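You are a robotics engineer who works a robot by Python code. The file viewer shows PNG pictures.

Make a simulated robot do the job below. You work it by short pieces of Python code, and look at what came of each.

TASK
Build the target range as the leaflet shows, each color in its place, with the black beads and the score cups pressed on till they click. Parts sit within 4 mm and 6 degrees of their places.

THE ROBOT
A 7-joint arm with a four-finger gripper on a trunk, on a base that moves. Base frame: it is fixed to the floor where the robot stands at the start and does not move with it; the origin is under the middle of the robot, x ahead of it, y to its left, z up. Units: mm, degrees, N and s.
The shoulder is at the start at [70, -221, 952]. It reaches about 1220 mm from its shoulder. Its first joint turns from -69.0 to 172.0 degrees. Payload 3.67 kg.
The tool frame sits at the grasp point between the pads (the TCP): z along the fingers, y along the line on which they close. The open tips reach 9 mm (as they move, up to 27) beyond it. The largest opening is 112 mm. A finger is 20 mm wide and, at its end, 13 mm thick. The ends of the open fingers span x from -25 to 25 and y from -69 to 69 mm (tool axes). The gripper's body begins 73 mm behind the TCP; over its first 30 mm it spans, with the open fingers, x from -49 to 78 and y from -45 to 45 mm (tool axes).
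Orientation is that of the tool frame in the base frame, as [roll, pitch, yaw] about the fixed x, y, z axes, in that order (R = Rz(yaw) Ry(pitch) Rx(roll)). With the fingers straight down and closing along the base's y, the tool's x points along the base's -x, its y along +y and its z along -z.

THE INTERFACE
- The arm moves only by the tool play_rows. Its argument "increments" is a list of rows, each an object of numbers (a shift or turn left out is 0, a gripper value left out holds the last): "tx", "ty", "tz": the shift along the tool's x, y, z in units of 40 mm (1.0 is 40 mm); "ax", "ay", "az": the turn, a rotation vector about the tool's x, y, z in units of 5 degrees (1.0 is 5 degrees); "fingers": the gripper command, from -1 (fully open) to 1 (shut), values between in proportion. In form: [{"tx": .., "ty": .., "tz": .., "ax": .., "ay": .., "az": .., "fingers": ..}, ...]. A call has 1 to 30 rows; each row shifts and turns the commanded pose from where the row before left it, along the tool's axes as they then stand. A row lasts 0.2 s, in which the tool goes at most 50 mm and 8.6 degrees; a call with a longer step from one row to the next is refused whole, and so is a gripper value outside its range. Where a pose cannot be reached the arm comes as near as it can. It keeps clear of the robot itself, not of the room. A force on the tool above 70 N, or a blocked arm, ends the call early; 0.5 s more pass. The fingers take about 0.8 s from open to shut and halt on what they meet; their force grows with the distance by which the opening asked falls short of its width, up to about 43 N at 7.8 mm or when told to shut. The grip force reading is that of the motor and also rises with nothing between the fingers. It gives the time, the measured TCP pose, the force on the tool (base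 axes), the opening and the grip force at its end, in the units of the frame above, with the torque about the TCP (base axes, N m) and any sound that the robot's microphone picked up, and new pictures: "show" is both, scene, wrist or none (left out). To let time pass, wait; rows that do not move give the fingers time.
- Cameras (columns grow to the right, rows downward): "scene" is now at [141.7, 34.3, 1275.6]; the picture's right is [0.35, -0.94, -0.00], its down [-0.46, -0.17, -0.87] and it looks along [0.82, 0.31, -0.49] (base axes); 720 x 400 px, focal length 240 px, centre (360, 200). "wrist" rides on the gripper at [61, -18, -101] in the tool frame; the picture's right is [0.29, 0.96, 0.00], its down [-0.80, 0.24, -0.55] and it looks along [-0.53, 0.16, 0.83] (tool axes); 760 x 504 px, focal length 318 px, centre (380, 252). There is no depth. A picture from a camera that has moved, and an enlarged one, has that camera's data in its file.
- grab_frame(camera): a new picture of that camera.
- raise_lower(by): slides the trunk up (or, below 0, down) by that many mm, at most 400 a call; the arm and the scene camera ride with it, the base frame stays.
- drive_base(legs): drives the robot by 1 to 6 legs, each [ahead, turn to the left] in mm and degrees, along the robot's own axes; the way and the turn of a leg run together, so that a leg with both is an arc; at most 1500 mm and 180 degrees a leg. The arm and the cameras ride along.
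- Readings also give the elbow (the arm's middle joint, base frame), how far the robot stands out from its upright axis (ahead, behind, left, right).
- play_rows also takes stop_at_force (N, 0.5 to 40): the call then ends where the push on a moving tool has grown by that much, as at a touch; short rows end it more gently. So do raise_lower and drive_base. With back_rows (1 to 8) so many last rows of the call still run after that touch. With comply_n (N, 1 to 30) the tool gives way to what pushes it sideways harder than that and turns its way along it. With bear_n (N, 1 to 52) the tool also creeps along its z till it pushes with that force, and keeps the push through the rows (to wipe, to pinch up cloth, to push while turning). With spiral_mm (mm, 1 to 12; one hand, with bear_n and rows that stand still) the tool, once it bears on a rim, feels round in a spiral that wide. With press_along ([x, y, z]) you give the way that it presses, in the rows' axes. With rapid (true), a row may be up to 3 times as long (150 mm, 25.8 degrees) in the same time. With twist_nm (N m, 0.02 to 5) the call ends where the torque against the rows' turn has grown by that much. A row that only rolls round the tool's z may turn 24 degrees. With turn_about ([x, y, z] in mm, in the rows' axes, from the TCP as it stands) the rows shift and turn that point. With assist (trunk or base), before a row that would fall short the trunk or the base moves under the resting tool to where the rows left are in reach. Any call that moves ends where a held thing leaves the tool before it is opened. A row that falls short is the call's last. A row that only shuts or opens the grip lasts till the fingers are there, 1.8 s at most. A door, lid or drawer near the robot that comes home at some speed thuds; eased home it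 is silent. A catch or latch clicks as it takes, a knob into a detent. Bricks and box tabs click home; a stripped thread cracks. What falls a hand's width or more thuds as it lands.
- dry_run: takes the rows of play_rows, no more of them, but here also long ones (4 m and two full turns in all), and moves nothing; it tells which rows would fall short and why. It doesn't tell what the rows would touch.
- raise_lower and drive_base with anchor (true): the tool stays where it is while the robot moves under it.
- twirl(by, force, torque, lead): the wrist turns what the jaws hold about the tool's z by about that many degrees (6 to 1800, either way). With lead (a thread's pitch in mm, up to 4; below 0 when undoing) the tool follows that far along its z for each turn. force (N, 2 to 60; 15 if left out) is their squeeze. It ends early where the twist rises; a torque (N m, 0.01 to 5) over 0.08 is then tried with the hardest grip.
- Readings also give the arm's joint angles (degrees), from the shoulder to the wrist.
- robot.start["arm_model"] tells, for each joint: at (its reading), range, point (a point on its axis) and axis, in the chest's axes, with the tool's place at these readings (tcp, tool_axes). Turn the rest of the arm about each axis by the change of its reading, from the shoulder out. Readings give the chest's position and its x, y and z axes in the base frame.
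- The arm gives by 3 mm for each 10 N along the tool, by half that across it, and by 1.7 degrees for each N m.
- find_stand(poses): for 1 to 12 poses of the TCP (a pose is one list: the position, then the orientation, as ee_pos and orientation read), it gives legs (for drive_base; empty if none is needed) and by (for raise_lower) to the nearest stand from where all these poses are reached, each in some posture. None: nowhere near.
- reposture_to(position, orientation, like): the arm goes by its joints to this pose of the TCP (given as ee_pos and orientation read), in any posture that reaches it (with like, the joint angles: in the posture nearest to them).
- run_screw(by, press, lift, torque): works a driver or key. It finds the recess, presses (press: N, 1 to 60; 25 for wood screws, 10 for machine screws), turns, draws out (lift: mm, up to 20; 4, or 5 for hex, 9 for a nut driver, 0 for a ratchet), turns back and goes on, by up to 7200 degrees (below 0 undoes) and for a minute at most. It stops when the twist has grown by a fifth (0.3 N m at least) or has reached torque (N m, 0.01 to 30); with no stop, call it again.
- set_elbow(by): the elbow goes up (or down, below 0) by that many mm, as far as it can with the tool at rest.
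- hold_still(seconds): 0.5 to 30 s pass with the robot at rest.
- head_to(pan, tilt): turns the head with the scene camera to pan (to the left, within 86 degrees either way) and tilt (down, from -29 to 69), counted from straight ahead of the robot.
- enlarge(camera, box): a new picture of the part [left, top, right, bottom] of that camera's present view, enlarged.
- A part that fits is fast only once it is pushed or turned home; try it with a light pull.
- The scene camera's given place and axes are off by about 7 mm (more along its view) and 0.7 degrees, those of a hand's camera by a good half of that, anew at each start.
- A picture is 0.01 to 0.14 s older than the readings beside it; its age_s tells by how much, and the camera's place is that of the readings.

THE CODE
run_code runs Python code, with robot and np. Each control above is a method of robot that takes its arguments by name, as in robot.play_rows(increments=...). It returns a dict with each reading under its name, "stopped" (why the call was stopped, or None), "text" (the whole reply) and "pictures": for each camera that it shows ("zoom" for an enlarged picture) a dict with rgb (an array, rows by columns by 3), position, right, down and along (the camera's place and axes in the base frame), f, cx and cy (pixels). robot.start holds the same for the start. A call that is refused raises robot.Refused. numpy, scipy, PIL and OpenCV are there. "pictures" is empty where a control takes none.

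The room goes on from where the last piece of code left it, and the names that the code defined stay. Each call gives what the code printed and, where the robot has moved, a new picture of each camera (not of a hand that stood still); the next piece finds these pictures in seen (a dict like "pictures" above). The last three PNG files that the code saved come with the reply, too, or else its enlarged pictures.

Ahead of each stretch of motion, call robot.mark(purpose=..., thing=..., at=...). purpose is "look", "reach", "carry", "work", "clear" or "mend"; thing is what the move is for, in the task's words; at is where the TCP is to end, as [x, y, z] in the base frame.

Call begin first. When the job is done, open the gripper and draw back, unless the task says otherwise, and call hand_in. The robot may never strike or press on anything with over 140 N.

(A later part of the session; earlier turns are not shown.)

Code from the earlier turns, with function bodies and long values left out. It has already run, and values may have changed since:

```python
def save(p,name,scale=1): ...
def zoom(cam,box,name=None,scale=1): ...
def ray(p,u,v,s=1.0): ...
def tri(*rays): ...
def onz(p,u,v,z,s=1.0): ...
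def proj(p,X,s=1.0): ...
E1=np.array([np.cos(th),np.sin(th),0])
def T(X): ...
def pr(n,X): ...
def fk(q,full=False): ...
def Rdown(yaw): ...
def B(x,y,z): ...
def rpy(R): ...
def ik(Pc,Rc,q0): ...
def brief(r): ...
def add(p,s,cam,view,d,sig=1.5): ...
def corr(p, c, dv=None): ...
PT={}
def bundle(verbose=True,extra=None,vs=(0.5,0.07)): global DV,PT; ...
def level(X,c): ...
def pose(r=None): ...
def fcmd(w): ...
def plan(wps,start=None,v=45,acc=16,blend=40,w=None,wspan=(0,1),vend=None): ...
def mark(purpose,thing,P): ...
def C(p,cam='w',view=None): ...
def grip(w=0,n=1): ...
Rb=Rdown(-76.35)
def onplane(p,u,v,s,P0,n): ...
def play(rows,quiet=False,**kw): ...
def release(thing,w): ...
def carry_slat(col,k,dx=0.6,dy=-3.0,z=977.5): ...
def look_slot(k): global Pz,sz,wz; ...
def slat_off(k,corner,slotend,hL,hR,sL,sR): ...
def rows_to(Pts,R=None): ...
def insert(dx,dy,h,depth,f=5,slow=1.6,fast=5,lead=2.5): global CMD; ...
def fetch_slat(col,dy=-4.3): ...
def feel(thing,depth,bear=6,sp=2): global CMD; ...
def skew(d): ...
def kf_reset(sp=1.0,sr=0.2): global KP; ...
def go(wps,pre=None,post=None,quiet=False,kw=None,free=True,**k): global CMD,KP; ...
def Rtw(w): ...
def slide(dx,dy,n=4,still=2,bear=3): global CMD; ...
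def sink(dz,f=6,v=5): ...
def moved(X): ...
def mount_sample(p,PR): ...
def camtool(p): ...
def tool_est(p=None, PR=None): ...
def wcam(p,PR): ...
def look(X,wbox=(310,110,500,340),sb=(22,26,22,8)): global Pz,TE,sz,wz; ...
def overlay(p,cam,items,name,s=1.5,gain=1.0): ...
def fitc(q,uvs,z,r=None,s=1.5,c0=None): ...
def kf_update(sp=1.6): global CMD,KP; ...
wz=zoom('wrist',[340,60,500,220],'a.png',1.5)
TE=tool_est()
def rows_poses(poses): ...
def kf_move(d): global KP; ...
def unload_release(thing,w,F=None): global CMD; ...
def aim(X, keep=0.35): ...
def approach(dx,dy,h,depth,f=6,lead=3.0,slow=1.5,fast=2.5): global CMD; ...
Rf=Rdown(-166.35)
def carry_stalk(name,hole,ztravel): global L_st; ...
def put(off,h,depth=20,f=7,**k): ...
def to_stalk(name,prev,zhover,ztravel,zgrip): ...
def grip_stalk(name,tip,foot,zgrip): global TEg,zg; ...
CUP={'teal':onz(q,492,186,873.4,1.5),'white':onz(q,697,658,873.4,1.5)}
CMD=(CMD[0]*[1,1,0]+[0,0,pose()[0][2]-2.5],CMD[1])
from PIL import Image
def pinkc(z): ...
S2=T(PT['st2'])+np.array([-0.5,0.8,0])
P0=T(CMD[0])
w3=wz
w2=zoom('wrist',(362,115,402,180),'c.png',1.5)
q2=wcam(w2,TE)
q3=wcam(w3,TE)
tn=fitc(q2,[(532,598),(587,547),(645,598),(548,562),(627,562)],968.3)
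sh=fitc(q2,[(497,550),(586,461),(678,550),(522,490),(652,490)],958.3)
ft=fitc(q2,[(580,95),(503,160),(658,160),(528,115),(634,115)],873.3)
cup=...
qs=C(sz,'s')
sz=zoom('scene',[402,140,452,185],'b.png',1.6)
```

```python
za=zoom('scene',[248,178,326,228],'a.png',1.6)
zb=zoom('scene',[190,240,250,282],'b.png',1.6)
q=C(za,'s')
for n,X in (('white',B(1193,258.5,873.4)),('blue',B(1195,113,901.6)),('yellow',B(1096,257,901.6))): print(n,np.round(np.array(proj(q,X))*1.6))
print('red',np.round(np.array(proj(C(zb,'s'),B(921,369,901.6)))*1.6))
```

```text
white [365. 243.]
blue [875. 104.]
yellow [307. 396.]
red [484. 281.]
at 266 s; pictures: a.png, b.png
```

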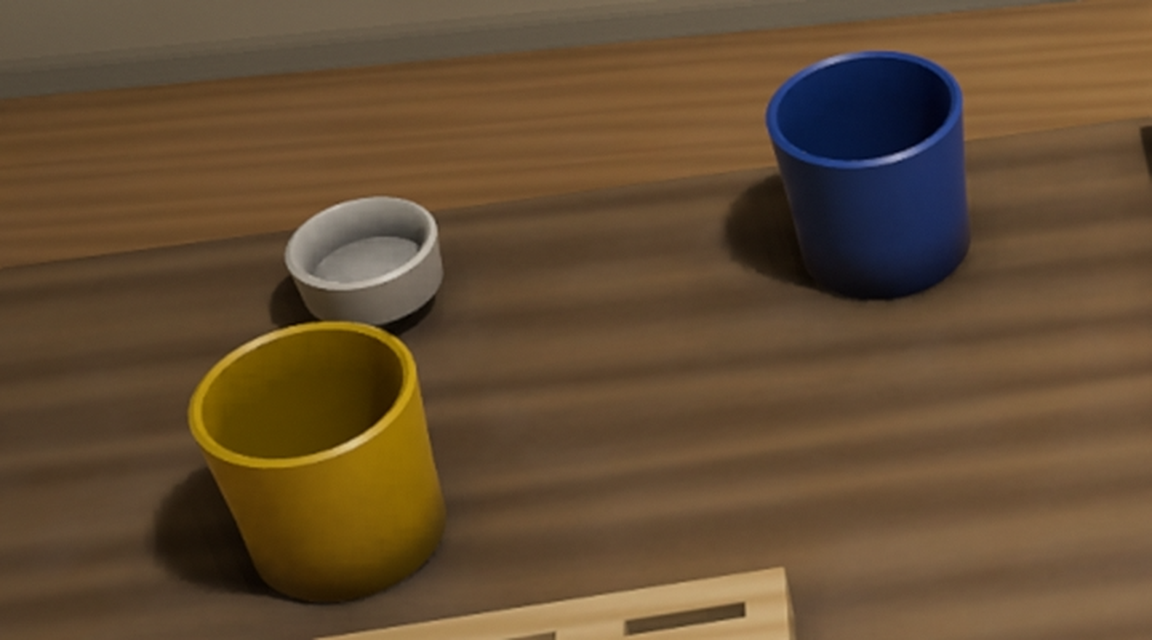

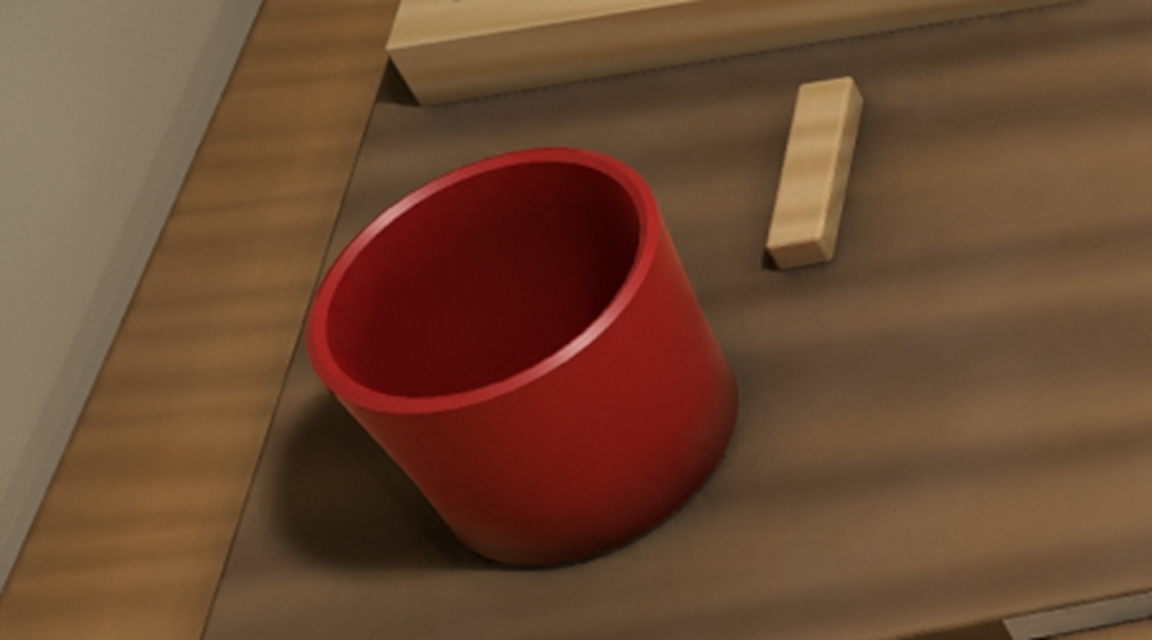

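```python
q=C(za,'s')
wc=fitc(q,[(285,260),(378,196),(439,230),(345,291)],873.4,s=1.6); print('white',T(wc))
bc=fitc(q,[(766,120),(875,51),(963,100),(850,167)],901.6,s=1.6); print('blue',T(bc))
yc=fitc(q,[(188,415),(335,321),(417,375),(272,467)],901.6,s=1.6); print('yellow',T(yc))
rc=fitc(C(zb,'s'),[(307,335),(552,148),(660,222),(405,413)],901.6,s=1.6); print('red',T(rc))
CUP.update(white=wc,blue=bc,yellow=yc,red=rc)
unload_release('pink score cup',55)
wT=T(wc); P0=T(CMD[0])
mark('reach','white score cup',B(wT[0],wT[1],884.5))
go([(B(P0[0],P0[1],1045),Rf),(B(1183,-150,1035),Rf),(B(wT[0],wT[1],975),Rf),(B(wT[0],wT[1],912),Rf)],blend=[24,60,50],v=48,acc=10)
look(wc,wbox=(290,110,490,320),sb=(26,26,26,12))
```

```text
r 20.99 res [-0.11, 0.1, -0.11, 0.12]
white [1193.3  259.2  873.4]
   r 27.36 res [0.12, -0.11, 0.11, -0.12]
blue [1193.7  115.8  901.6]
   r 27.53 res [0.13, -0.12, 0.13, -0.14]
yellow [1097.8  258.1  901.6]
   r 27.41 res [0.02, -0.02, 0.02, -0.02]
red [922.1 369.  901.6]
t 267.3 T [1186.1 -306.1  996.5] rpy [179.9, -0.1, -166.3] F(tab) [-0.2  0.1  0.2] M [-0.01, 0.02, -0.02] w 55.5 gf 0.1 stop 
t 271.5 T [1192.7  259.6  914.5] rpy [-180.0, -0.1, -166.3] F(tab) [ 0.3 -0.7 -0.7] M [-0.02, -0.03, 0.0] w 55.5 gf 0.1 stop 
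   meas-target [-0.54  0.32  2.5 ] rot(tab) [0.   0.1  0.05]
tool est [1192.   259.2  914.1]
at 271 s; pictures: scene, wrist, a.png, b.png
```

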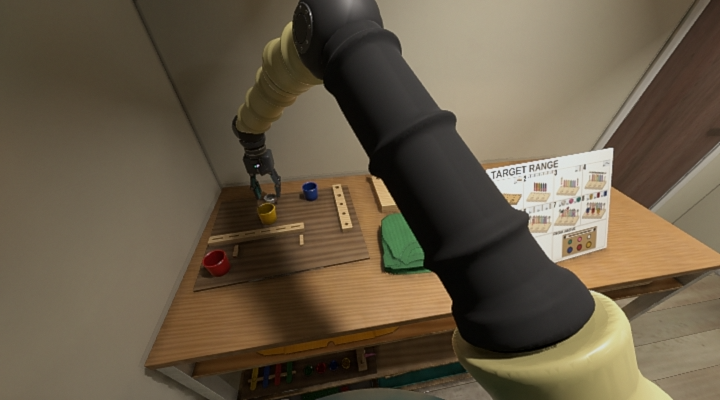

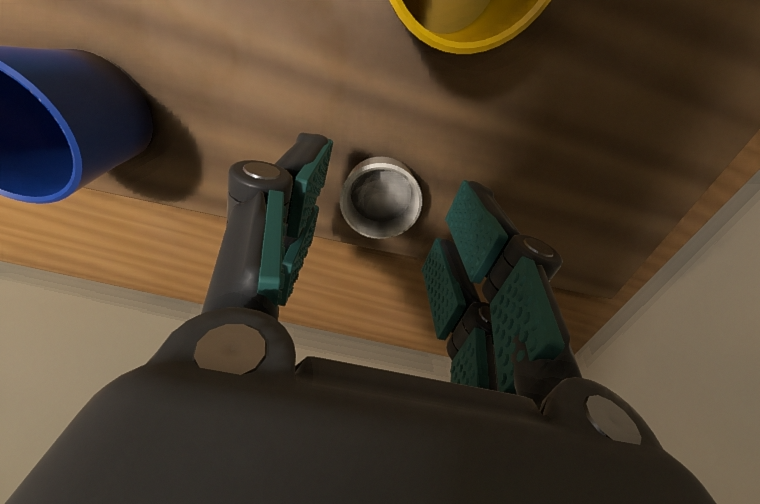

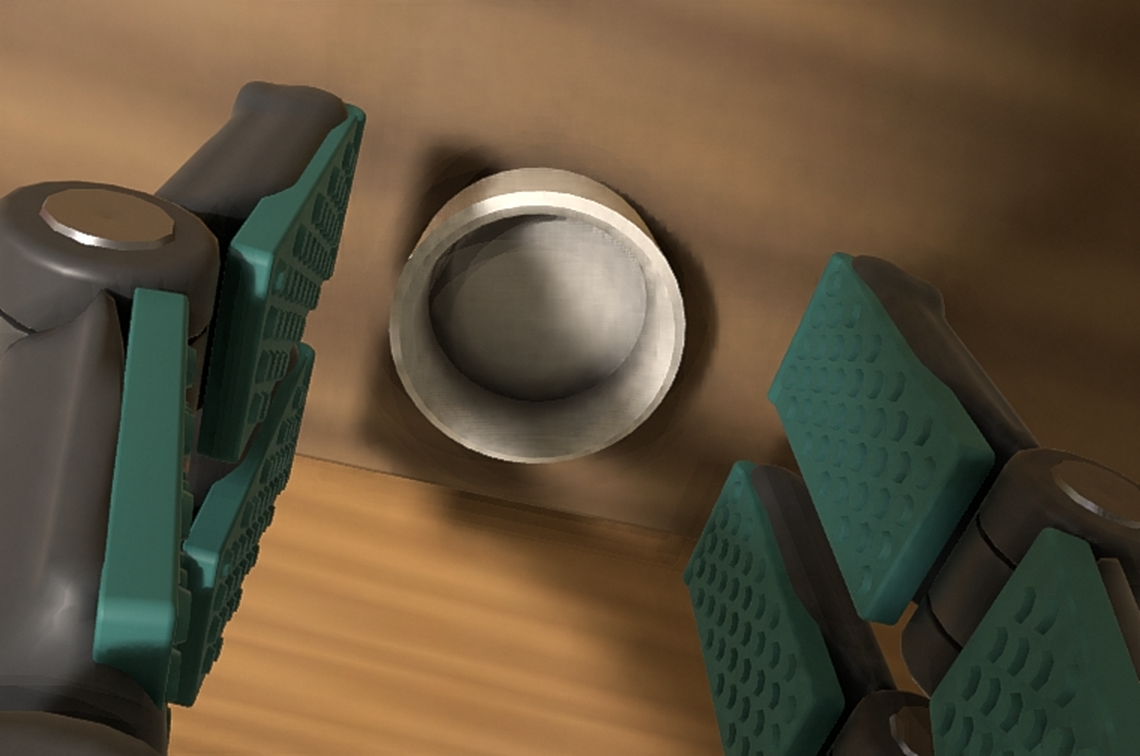

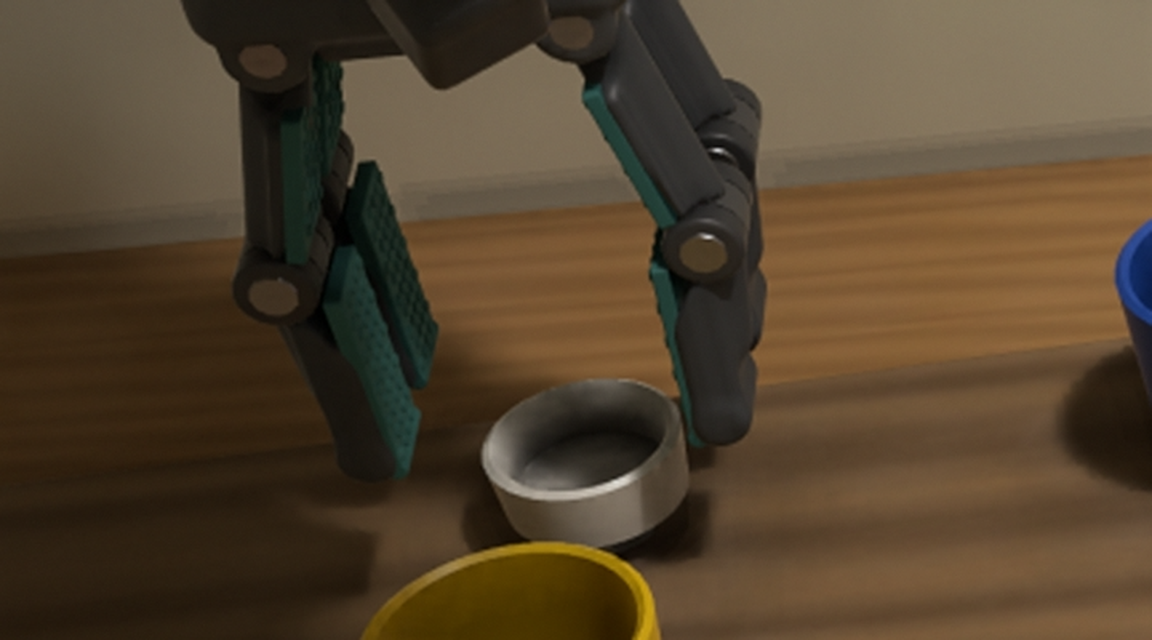

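```python
q=wcam(wz,TE)
wc2=fitc(q,[(399,325),(540,205),(675,325),(535,460)],873.4); print('white',T(wc2))
assert np.linalg.norm((wc2-wc)[:2])<5
G=wc2.copy(); G[2]=884.5
go([(aim(G),Rf)],v=16,acc=7,post=grip(31))
look(wc,wbox=(320,165,445,275),sb=(26,26,26,12)); TEg=TE
```

```text
r 19.15 res [-0.06, 0.07, -0.06, 0.05]
white [1195.   259.4  873.4]
t 273.4 T [1196.6  260.1  884.9] rpy [179.9, -0.1, -166.3] F(tab) [1.7 0.1 0.1] M [0.01, -0.02, -0.01] w 38.3 gf 33.3 stop 
   meas-target [1.2  0.74 0.63] rot(tab) [0.1  0.1  0.05]
tool est [1196.2  259.2  884.9]
at 273 s; pictures: scene, wrist, a.png, b.png
```

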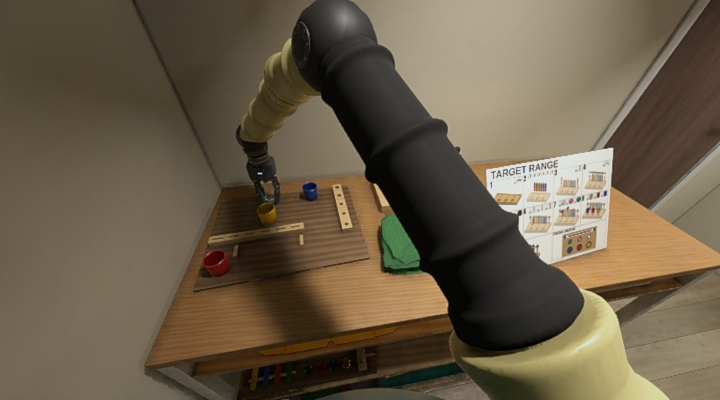

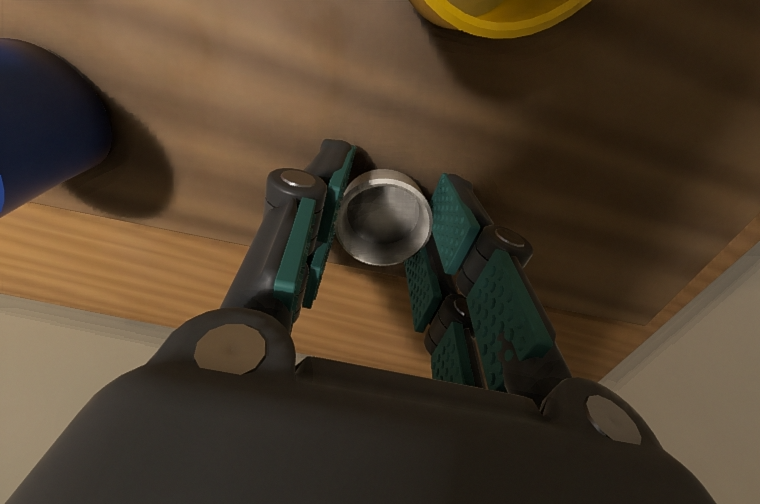

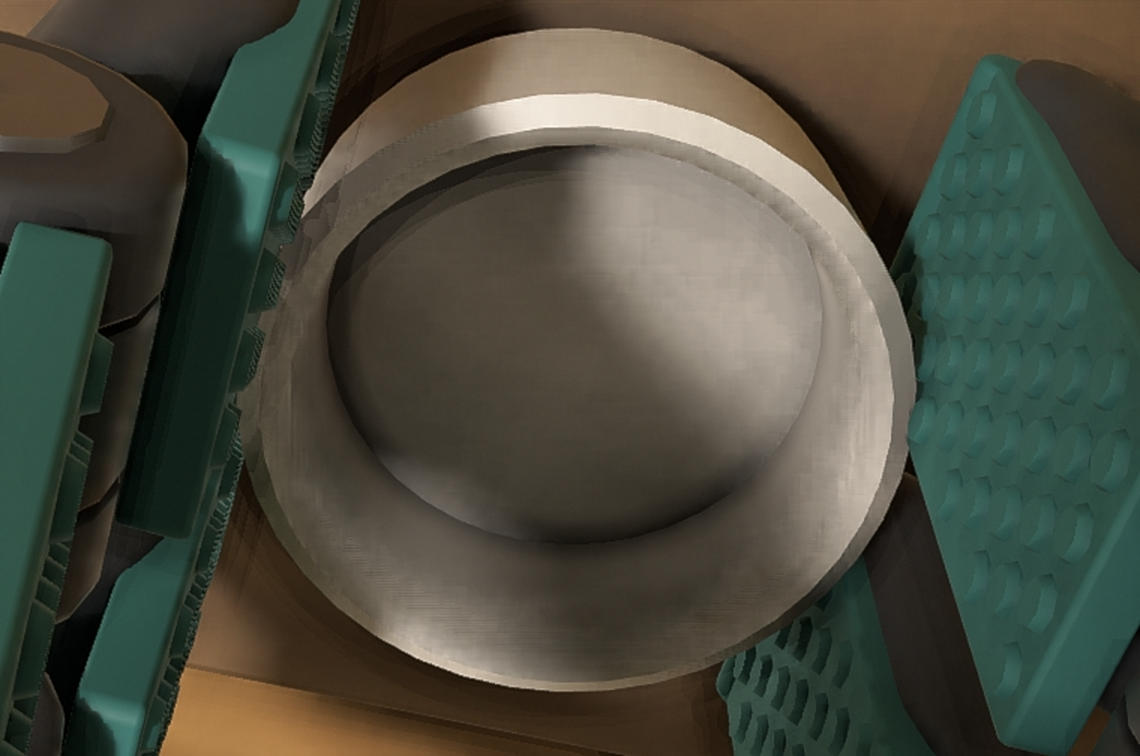

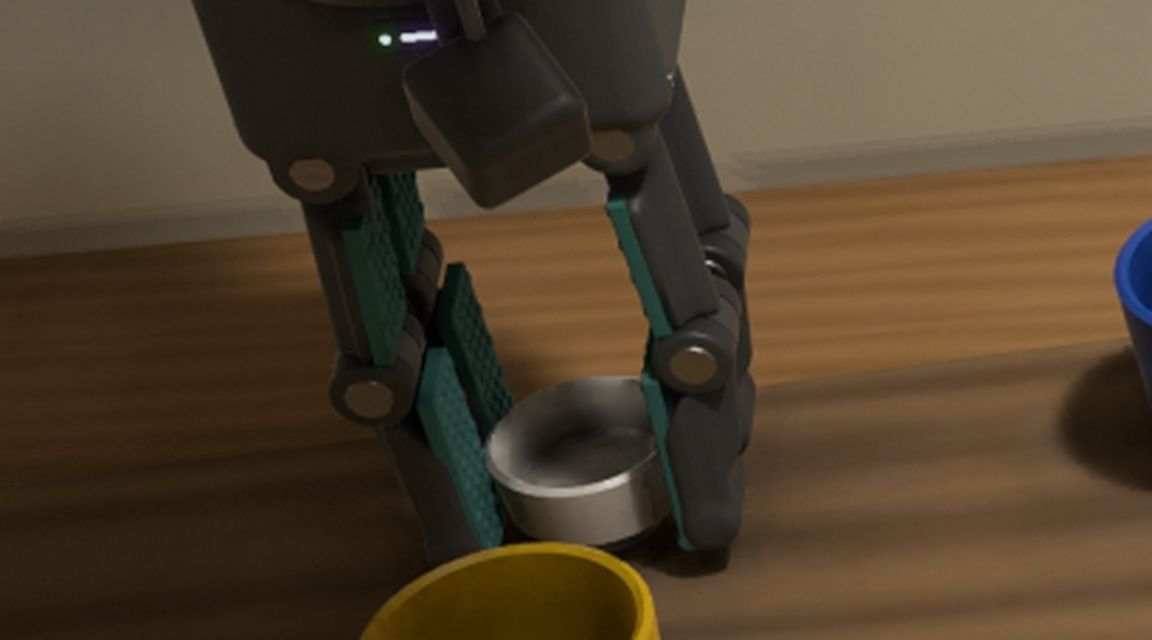

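```python
S3=T(PT['st3'])+np.array([-1.0,0.5,0]); P0=T(CMD[0])
mark('carry','white score cup',B(S3[0],S3[1],965))
go([(B(P0[0],P0[1],990),Rf),(B(1180,-150,1052),Rf),(B(S3[0],S3[1],1052),Rf),(B(S3[0],S3[1],1028),Rf)],blend=[55,60,22],v=48,acc=10)
look(B(S3[0],S3[1],950),wbox=(320,165,445,275),sb=(26,30,26,14))
w3=wz
w2=zoom('wrist',(362,120,402,180),'c.png',1.5)
```

```text
t 278.6 T [1186.  -407.3 1028.6] rpy [179.9, -0.1, -166.3] F(tab) [0.  0.1 0.4] M [-0.05, 0.01, -0.02] w 38.3 gf 33.7 stop 
   meas-target [-0.07 -0.82  0.6 ] rot(tab) [0.1  0.1  0.05]
tool est [1185.5 -407.3 1028.4]
at 279 s; pictures: scene, wrist, a.png, b.png, c.png
```

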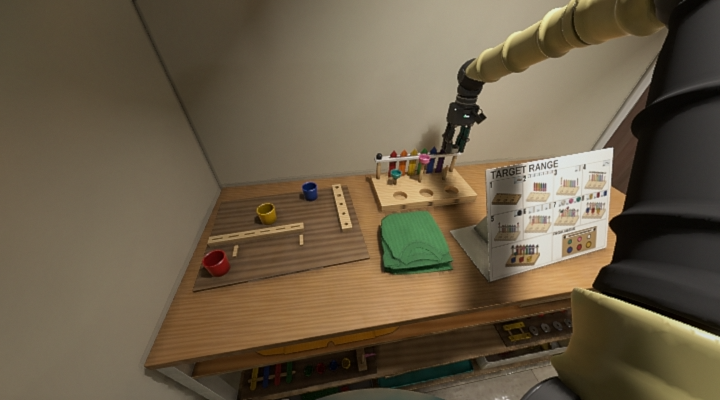

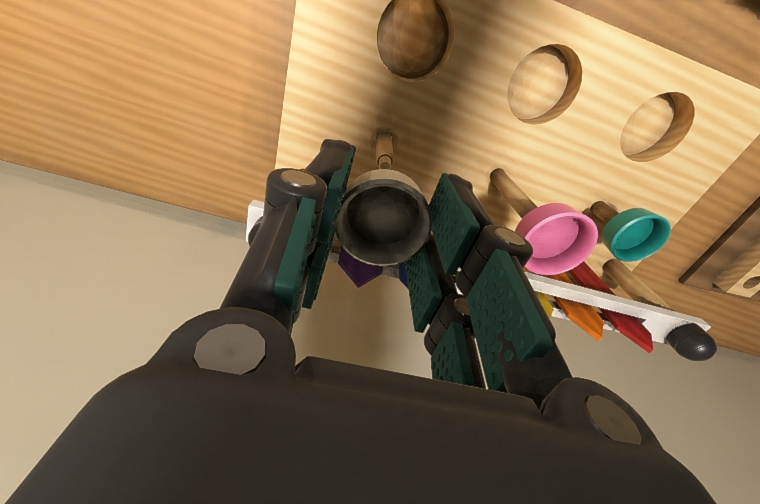

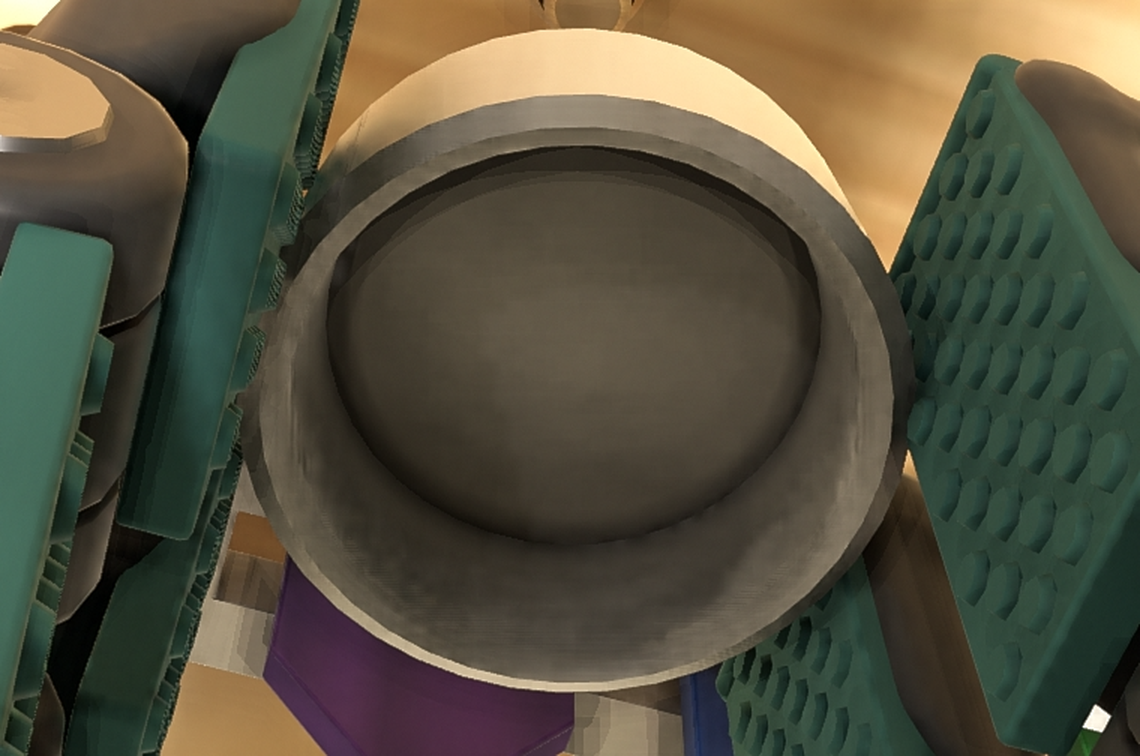

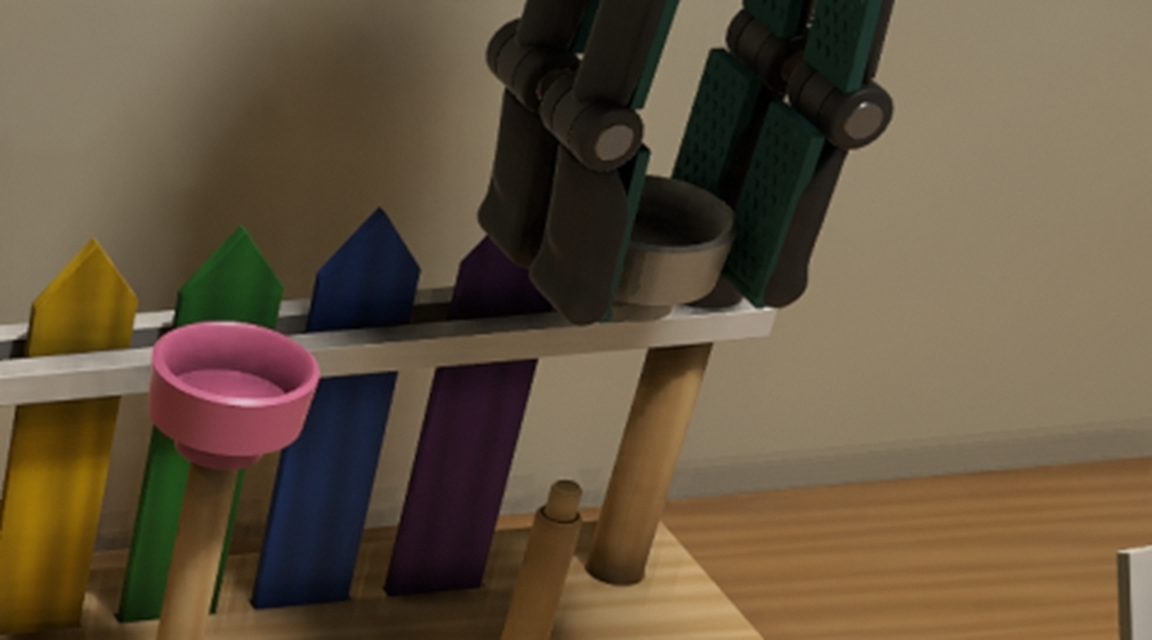

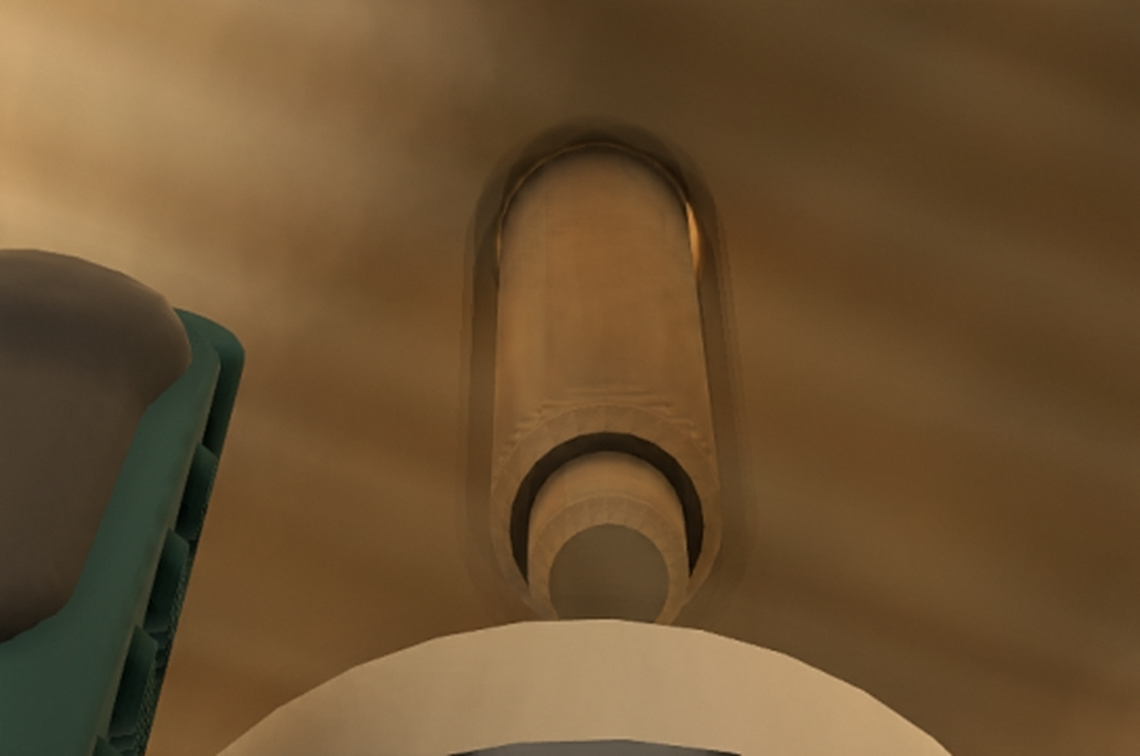

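```python
q2=wcam(w2,TE); q3=wcam(w3,TE)
tn=fitc(q2,[(548,582),(608,524),(670,582),(567,540),(650,540)],938.3); print('tenon',T(tn))
sh=fitc(q2,[(510,528),(606,431),(703,528),(540,460),(674,460)],928.3); print('shoulder',T(sh))
for dz in (10.,10.5,11.2):
    cup=fitc(q3,[(260,400),(580,127),(893,400),(575,681),(335,236),(812,218),(794,603),(330,590)],TE[0][2]-dz); print(dz,'cup',T(cup),'rel',T(cup-TE[0]))
qs=C(sz,'s')
print('scene tenon',T(onplane(qs,566,486,1.6,tn,E1)),'hub bottom front',T(onplane(qs,642,320,1.6,cup-E1*10,E1)))
```

```text
r 3.02 res [-0.01, 0.0, 0.01, 0.02, -0.02]
tenon [1185.1 -405.3  938.3]
   r 4.96 res [0.01, 0.06, 0.01, -0.04, -0.04]
shoulder [1185.5 -405.2  928.3]
   r 18.82 res [-0.02, 0.1, 0.08, -0.19, -0.34, 0.11, -0.14, 0.4]
10.0 cup [1184.1 -407.4 1018.4] rel [ -1.5  -0.1 -10. ]
   r 18.9 res [-0.02, 0.1, 0.08, -0.19, -0.34, 0.11, -0.14, 0.4]
10.5 cup [1184.3 -407.3 1017.9] rel [ -1.2  -0.  -10.5]
   r 19.02 res [-0.02, 0.1, 0.08, -0.19, -0.34, 0.11, -0.14, 0.4]
11.2 cup [1184.7 -407.2 1017.2] rel [ -0.8   0.1 -11.2]
scene tenon [1185.1 -405.7  938.9] hub bottom front [1174.7 -406.9  993.3]
at 279 s; pictures: none, as the robot has not moved
```

```python
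mark('work','white score cup',B(1186.4,-405.3,965))
d=put((-0.9,-2.0),53.6,depth=10,f=7,fast=3)
sz=zoom('scene',[420,142,470,187],'b.png',1.6)
```

```text
cmd shift [0.5 1.6]
t 282.1 T [1185.9 -405.7  973.5] rpy [179.9, -0.1, -166.3] F(tab) [-0.2  0.7  2.6] M [-0.03, -0.03, 0.01] w 38.3 gf 33.4 stop stopped in row 15: the force on the tool changed by as much as was asked; the commanded pose now lies on the row's line, as far along as the tool got
depth 1.3
at 282 s; pictures: scene, wrist, b.png
```

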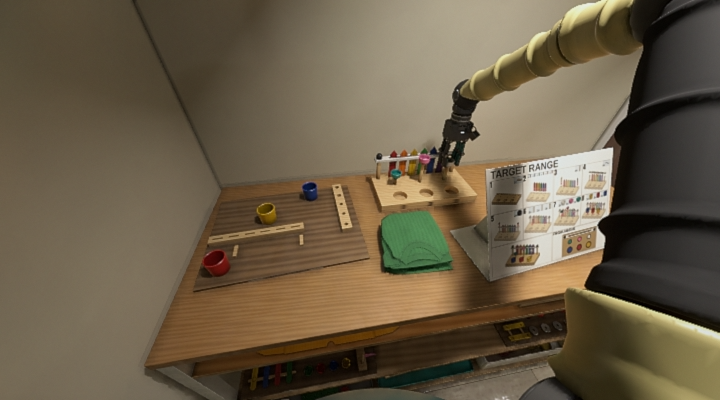

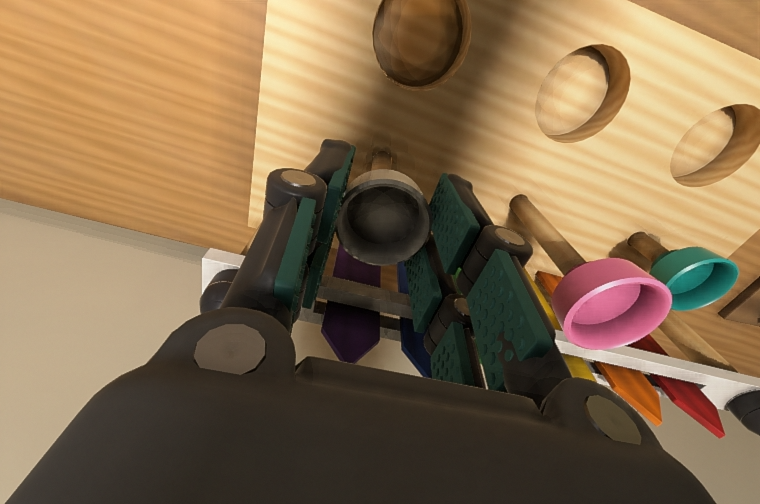

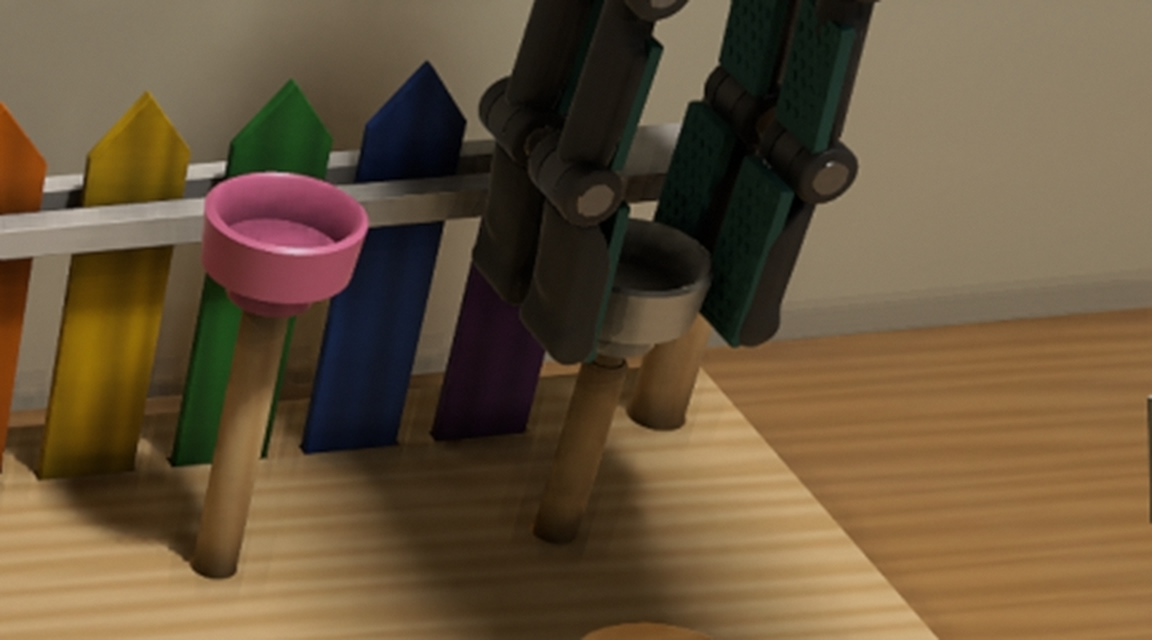

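```python
look(B(S3[0],S3[1],935),wbox=(320,165,445,275),sb=(12,12,12,10))
w3=wz
w2=zoom('wrist',(362,135,402,180),'c.png',1.5)
print(T(CMD[0]))
```

```text
tool est [1185.2 -406.1  973.8]
[1186.6 -405.1  973.5]
at 282 s; pictures: a.png, b.png, c.png
```

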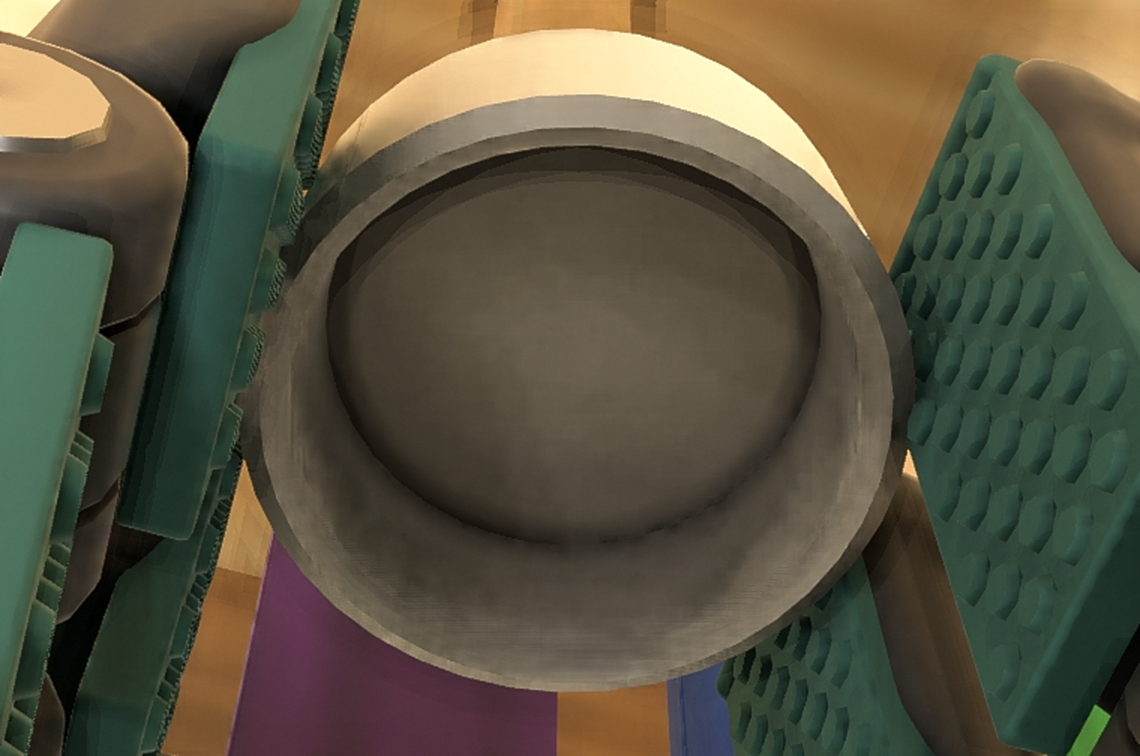

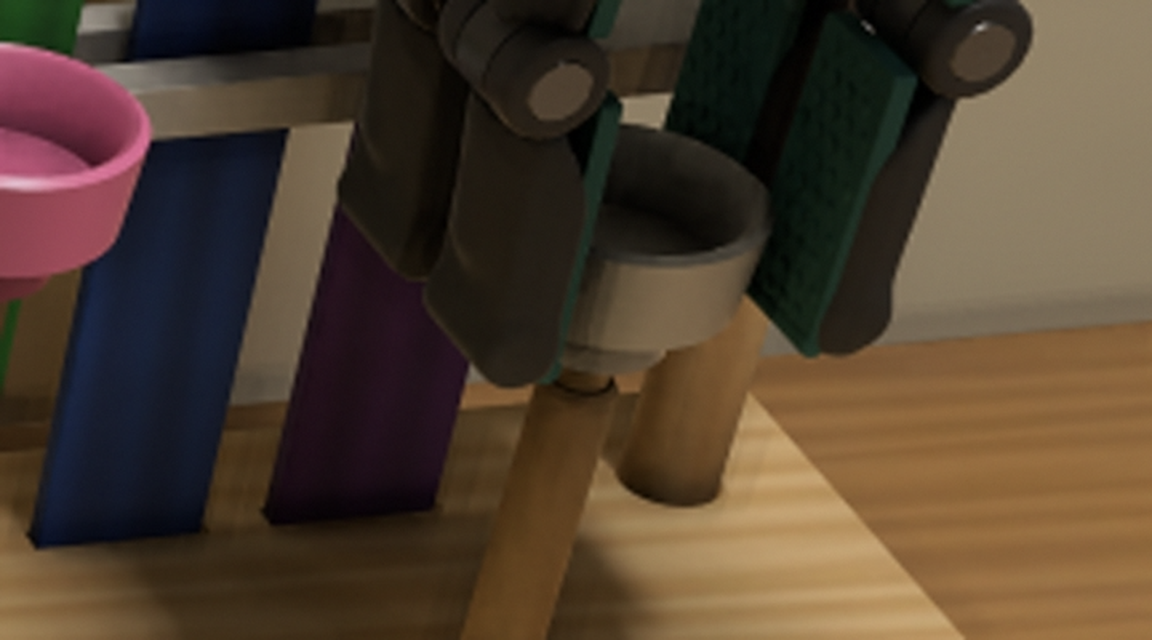

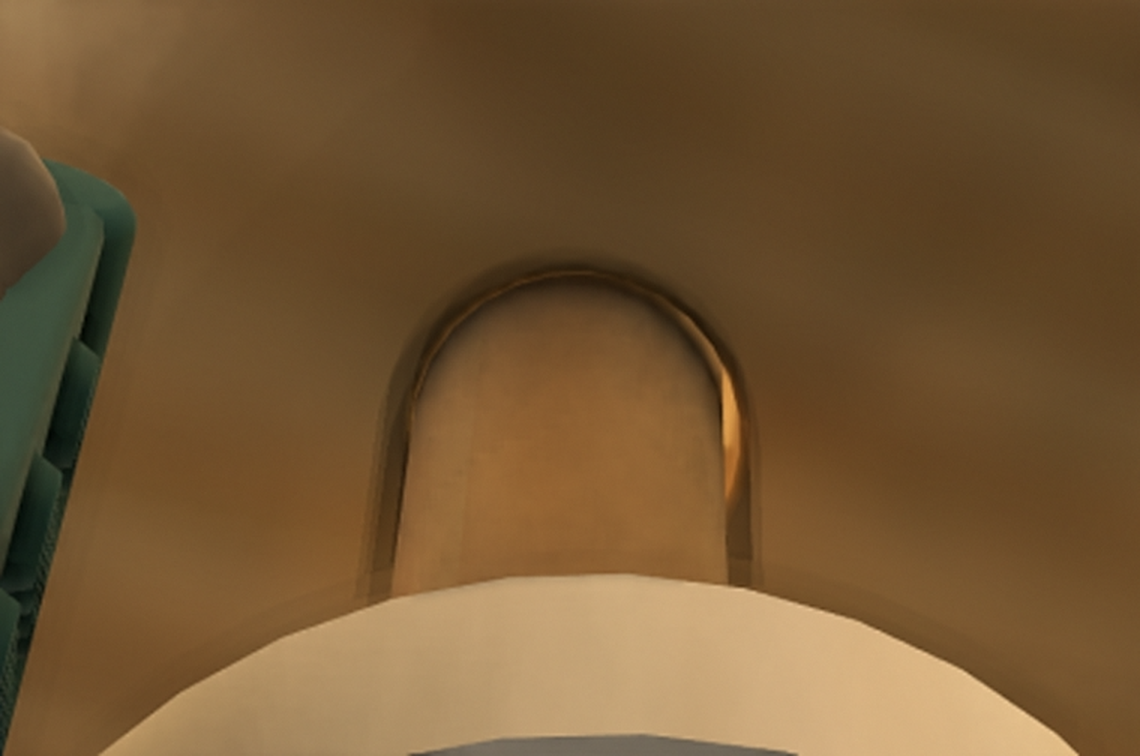

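```python
q2=wcam(w2,TE); q3=wcam(w3,TE)
hl=fitc(q2,[(575,269),(443,328),(407,420),(690,320),(738,400),(740,460)],873.3); print('hole',T(hl))
cup=fitc(q3,[(260,400),(580,127),(893,400),(575,681),(335,236),(812,218),(794,603),(330,590)],TE[0][2]-10.8); print('cup',T(cup))
# stalk silhouette middle at two levels
for (u,v) in ((566,430),(560,590)):
    print('axis pt',T(onplane(q2,u,v,1.5,hl,E1)))
qs=C(sz,'s')
print('scene shoulder',T(onplane(qs,579,385,1.6,hl,E1)),'stalk low',T(onplane(qs,505,636,1.6,hl,E1)),'hub bottom',T(onplane(qs,612,372,1.6,cup-E1*10,E1)))
for nm,X in (('cup rim',cup),('hub',cup-[0,0,26]),('sh',hl+[0,0,55]),('low',hl+[0,0,15])): print(nm,np.round(np.array(proj(qs,X))*1.6))
```

```text
r 6.51 res [0.03, 0.07, -0.06, -0.1, 0.03, 0.03]
hole [1185.4 -405.8  873.3]
   r 18.96 res [-0.02, 0.1, 0.07, -0.19, -0.34, 0.11, -0.14, 0.4]
cup [1184.2 -406.1  963. ]
axis pt [1185.4 -406.1  872.4]
axis pt [1185.4 -406.4  890.8]
scene shoulder [1185.4 -407.5  929. ] stalk low [1185.4 -406.9  883.6] hub bottom [1174.2 -404.8  938.6]
cup rim [630. 192.]
hub [587. 345.]
sh [567. 390.]
low [505. 612.]
at 282 s; pictures: none, as the robot has not moved
```

```python
from PIL import ImageDraw
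def ov(z,q,circs,name,s=1.6,gain=1.0):
    im=Image.fromarray(np.clip(z['rgb'].astype(float)*gain,0,255).astype(np.uint8)); im=im.resize((int(im.width*s),int(im.height*s)),Image.LANCZOS); d=ImageDraw.Draw(im)
    for c,r,col in circs:
        for t in np.linspace(0,2*np.pi,48,endpoint=False):
            u,v=np.array(proj(q,c+r*np.array([np.cos(t),np.sin(t),0])))*s; d.ellipse([u-1.2,v-1.2,u+1.2,v+1.2],fill=col)
    im.save(name)
s2=zoom('scene',[436,153,456,172])
qs=C(s2,'s')
ov(s2,qs,[(cup,20,'red'),(cup-[0,0,16],20,'red'),(cup-[0,0,25.5],10,'yellow'),(hl+[0,0,54.5],6,'cyan')],'a.png',gain=1.8)
```

```text
at 282 s; pictures: a.png
```

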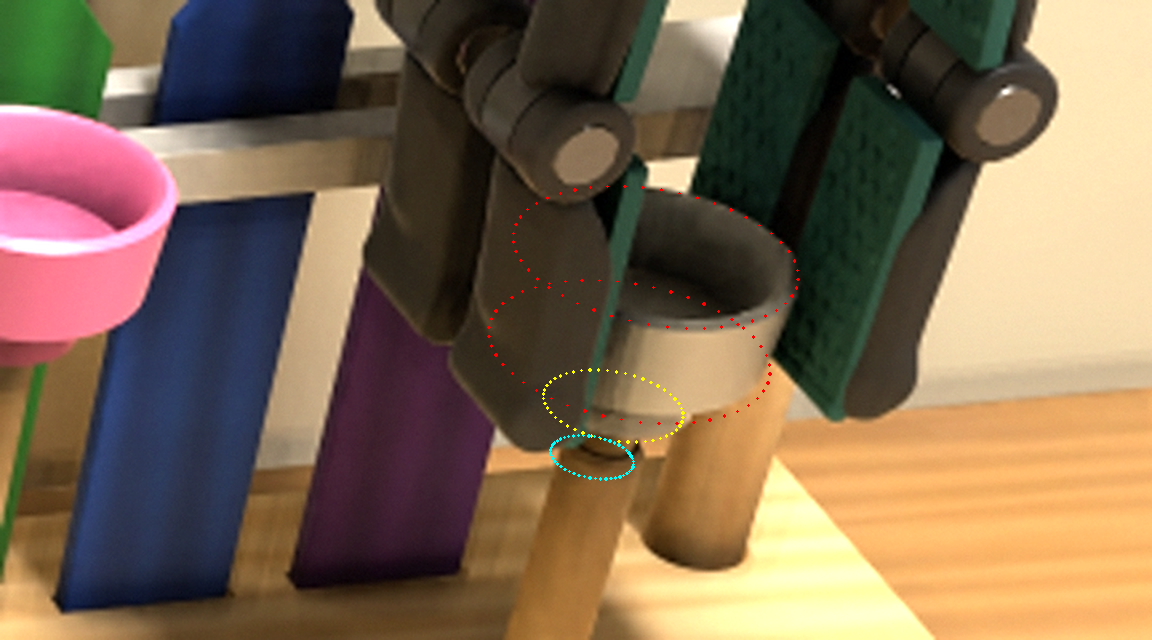

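```python
mark('mend','white score cup',B(1186.4,-405.7,965))
go([(CMD[0]+B(0.6,0.0,2.6),Rf)],v=2,acc=2)
look(B(S3[0],S3[1],935),wbox=(362,135,402,180),sb=(12,12,12,10))
w2=wz
s2=zoom('scene',[436,153,456,172]); qs=C(s2,'s')
relc=np.array([-1.0,0,-10.8]); cup=TE[0]+B(*relc); print('cup',T(cup))
ov(s2,qs,[(cup,20,'red'),(cup-[0,0,25.5],10,'yellow'),(hl+[0,0,54.5],6,'cyan')],'b.png',gain=1.8)
```

```text
t 282.8 T [1186.9 -404.9  975.3] rpy [179.9, -0.2, -166.3] F(tab) [0.3 0.1 0.4] M [-0.02, 0.02, -0.01] w 38.3 gf 33.6 stop 
   meas-target [-0.3  0.2 -0.8] rot(tab) [0.1  0.2  0.05]
tool est [1186.5 -405.9  975.3]
cup [1185.5 -405.9  964.5]
at 283 s; pictures: scene, wrist, a.png, b.png
```

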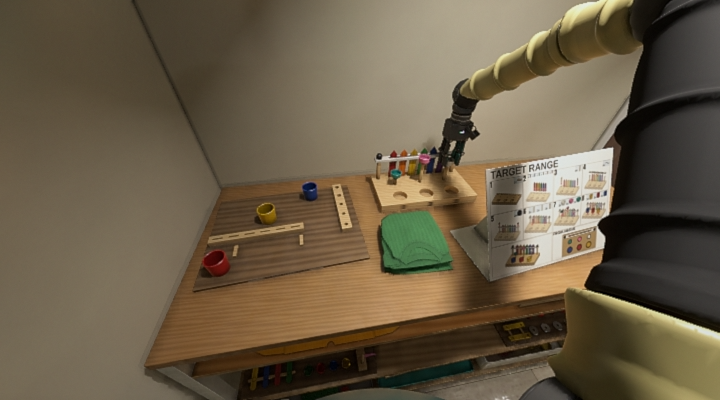

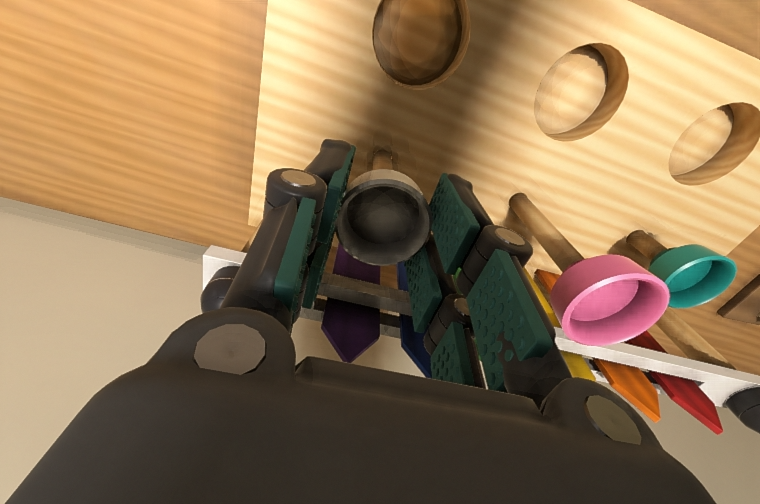

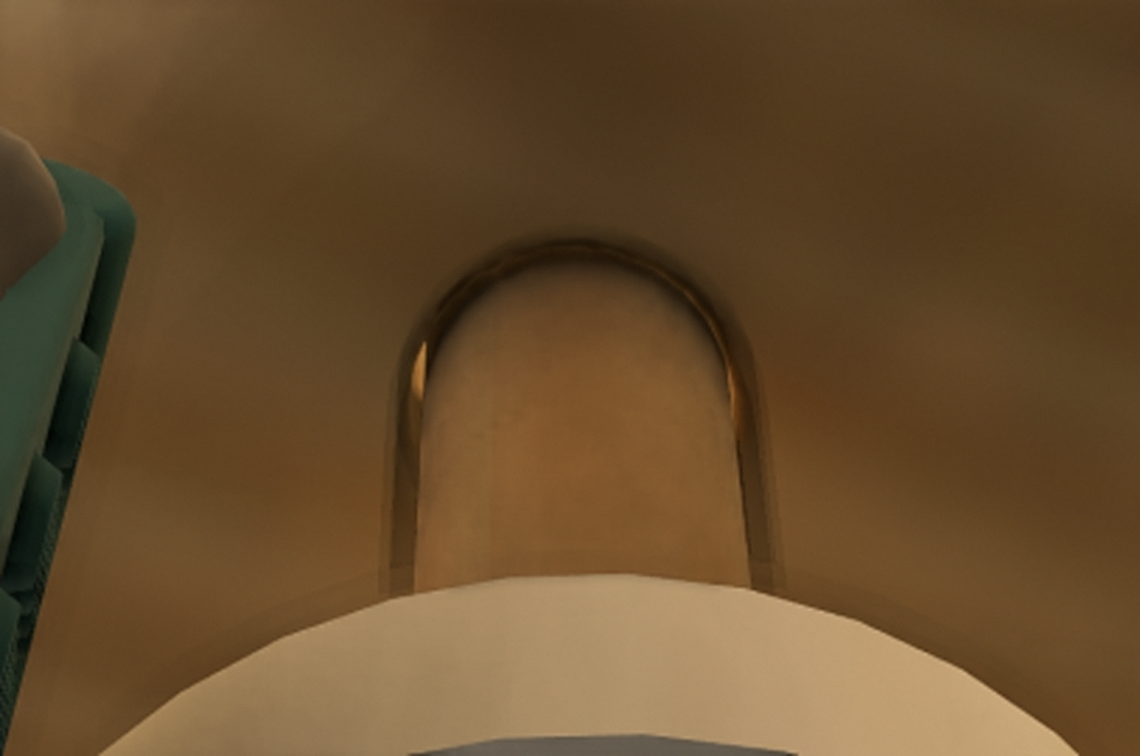

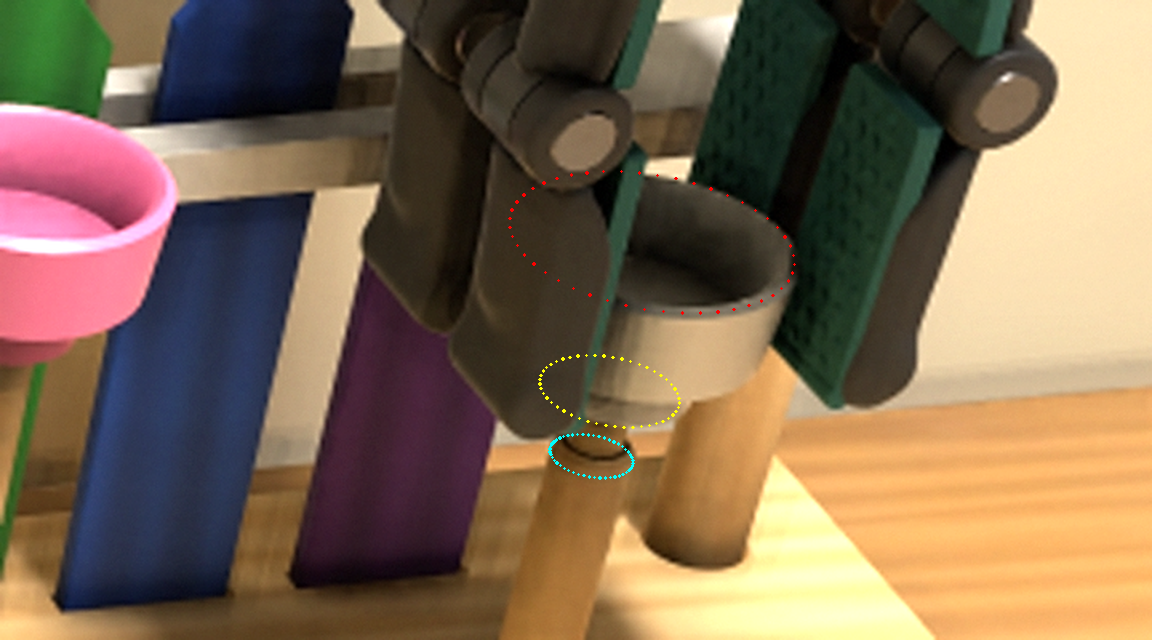

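```python
q2=wcam(w2,TE)
hl2=fitc(q2,[(577,238),(440,303),(413,380),(700,288),(735,365),(742,420)],873.3); print('hole',T(hl2))
for (u,v) in ((579,430),(582,588)): print('axis pt',T(onplane(q2,u,v,1.5,hl2,E1)))
print('cup',T(cup))
s3=zoom('scene',[416,152,436,170]); qp=C(s3,'s')
pc=B(1186.6,-306.1,984.2)
ov(s3,qp,[(pc,20,'red'),(pc-[0,0,25.5],10,'yellow'),(pc-[0,0,15],20,'red')],'a.png',gain=1.2)
```

```text
r 6.44 res [-0.07, 0.09, -0.06, 0.08, -0.11, 0.06]
hole [1185.7 -405.6  873.3]
axis pt [1185.7 -405.5  876.4]
axis pt [1185.7 -405.5  894.2]
cup [1185.5 -405.9  964.5]
at 283 s; pictures: a.png
```

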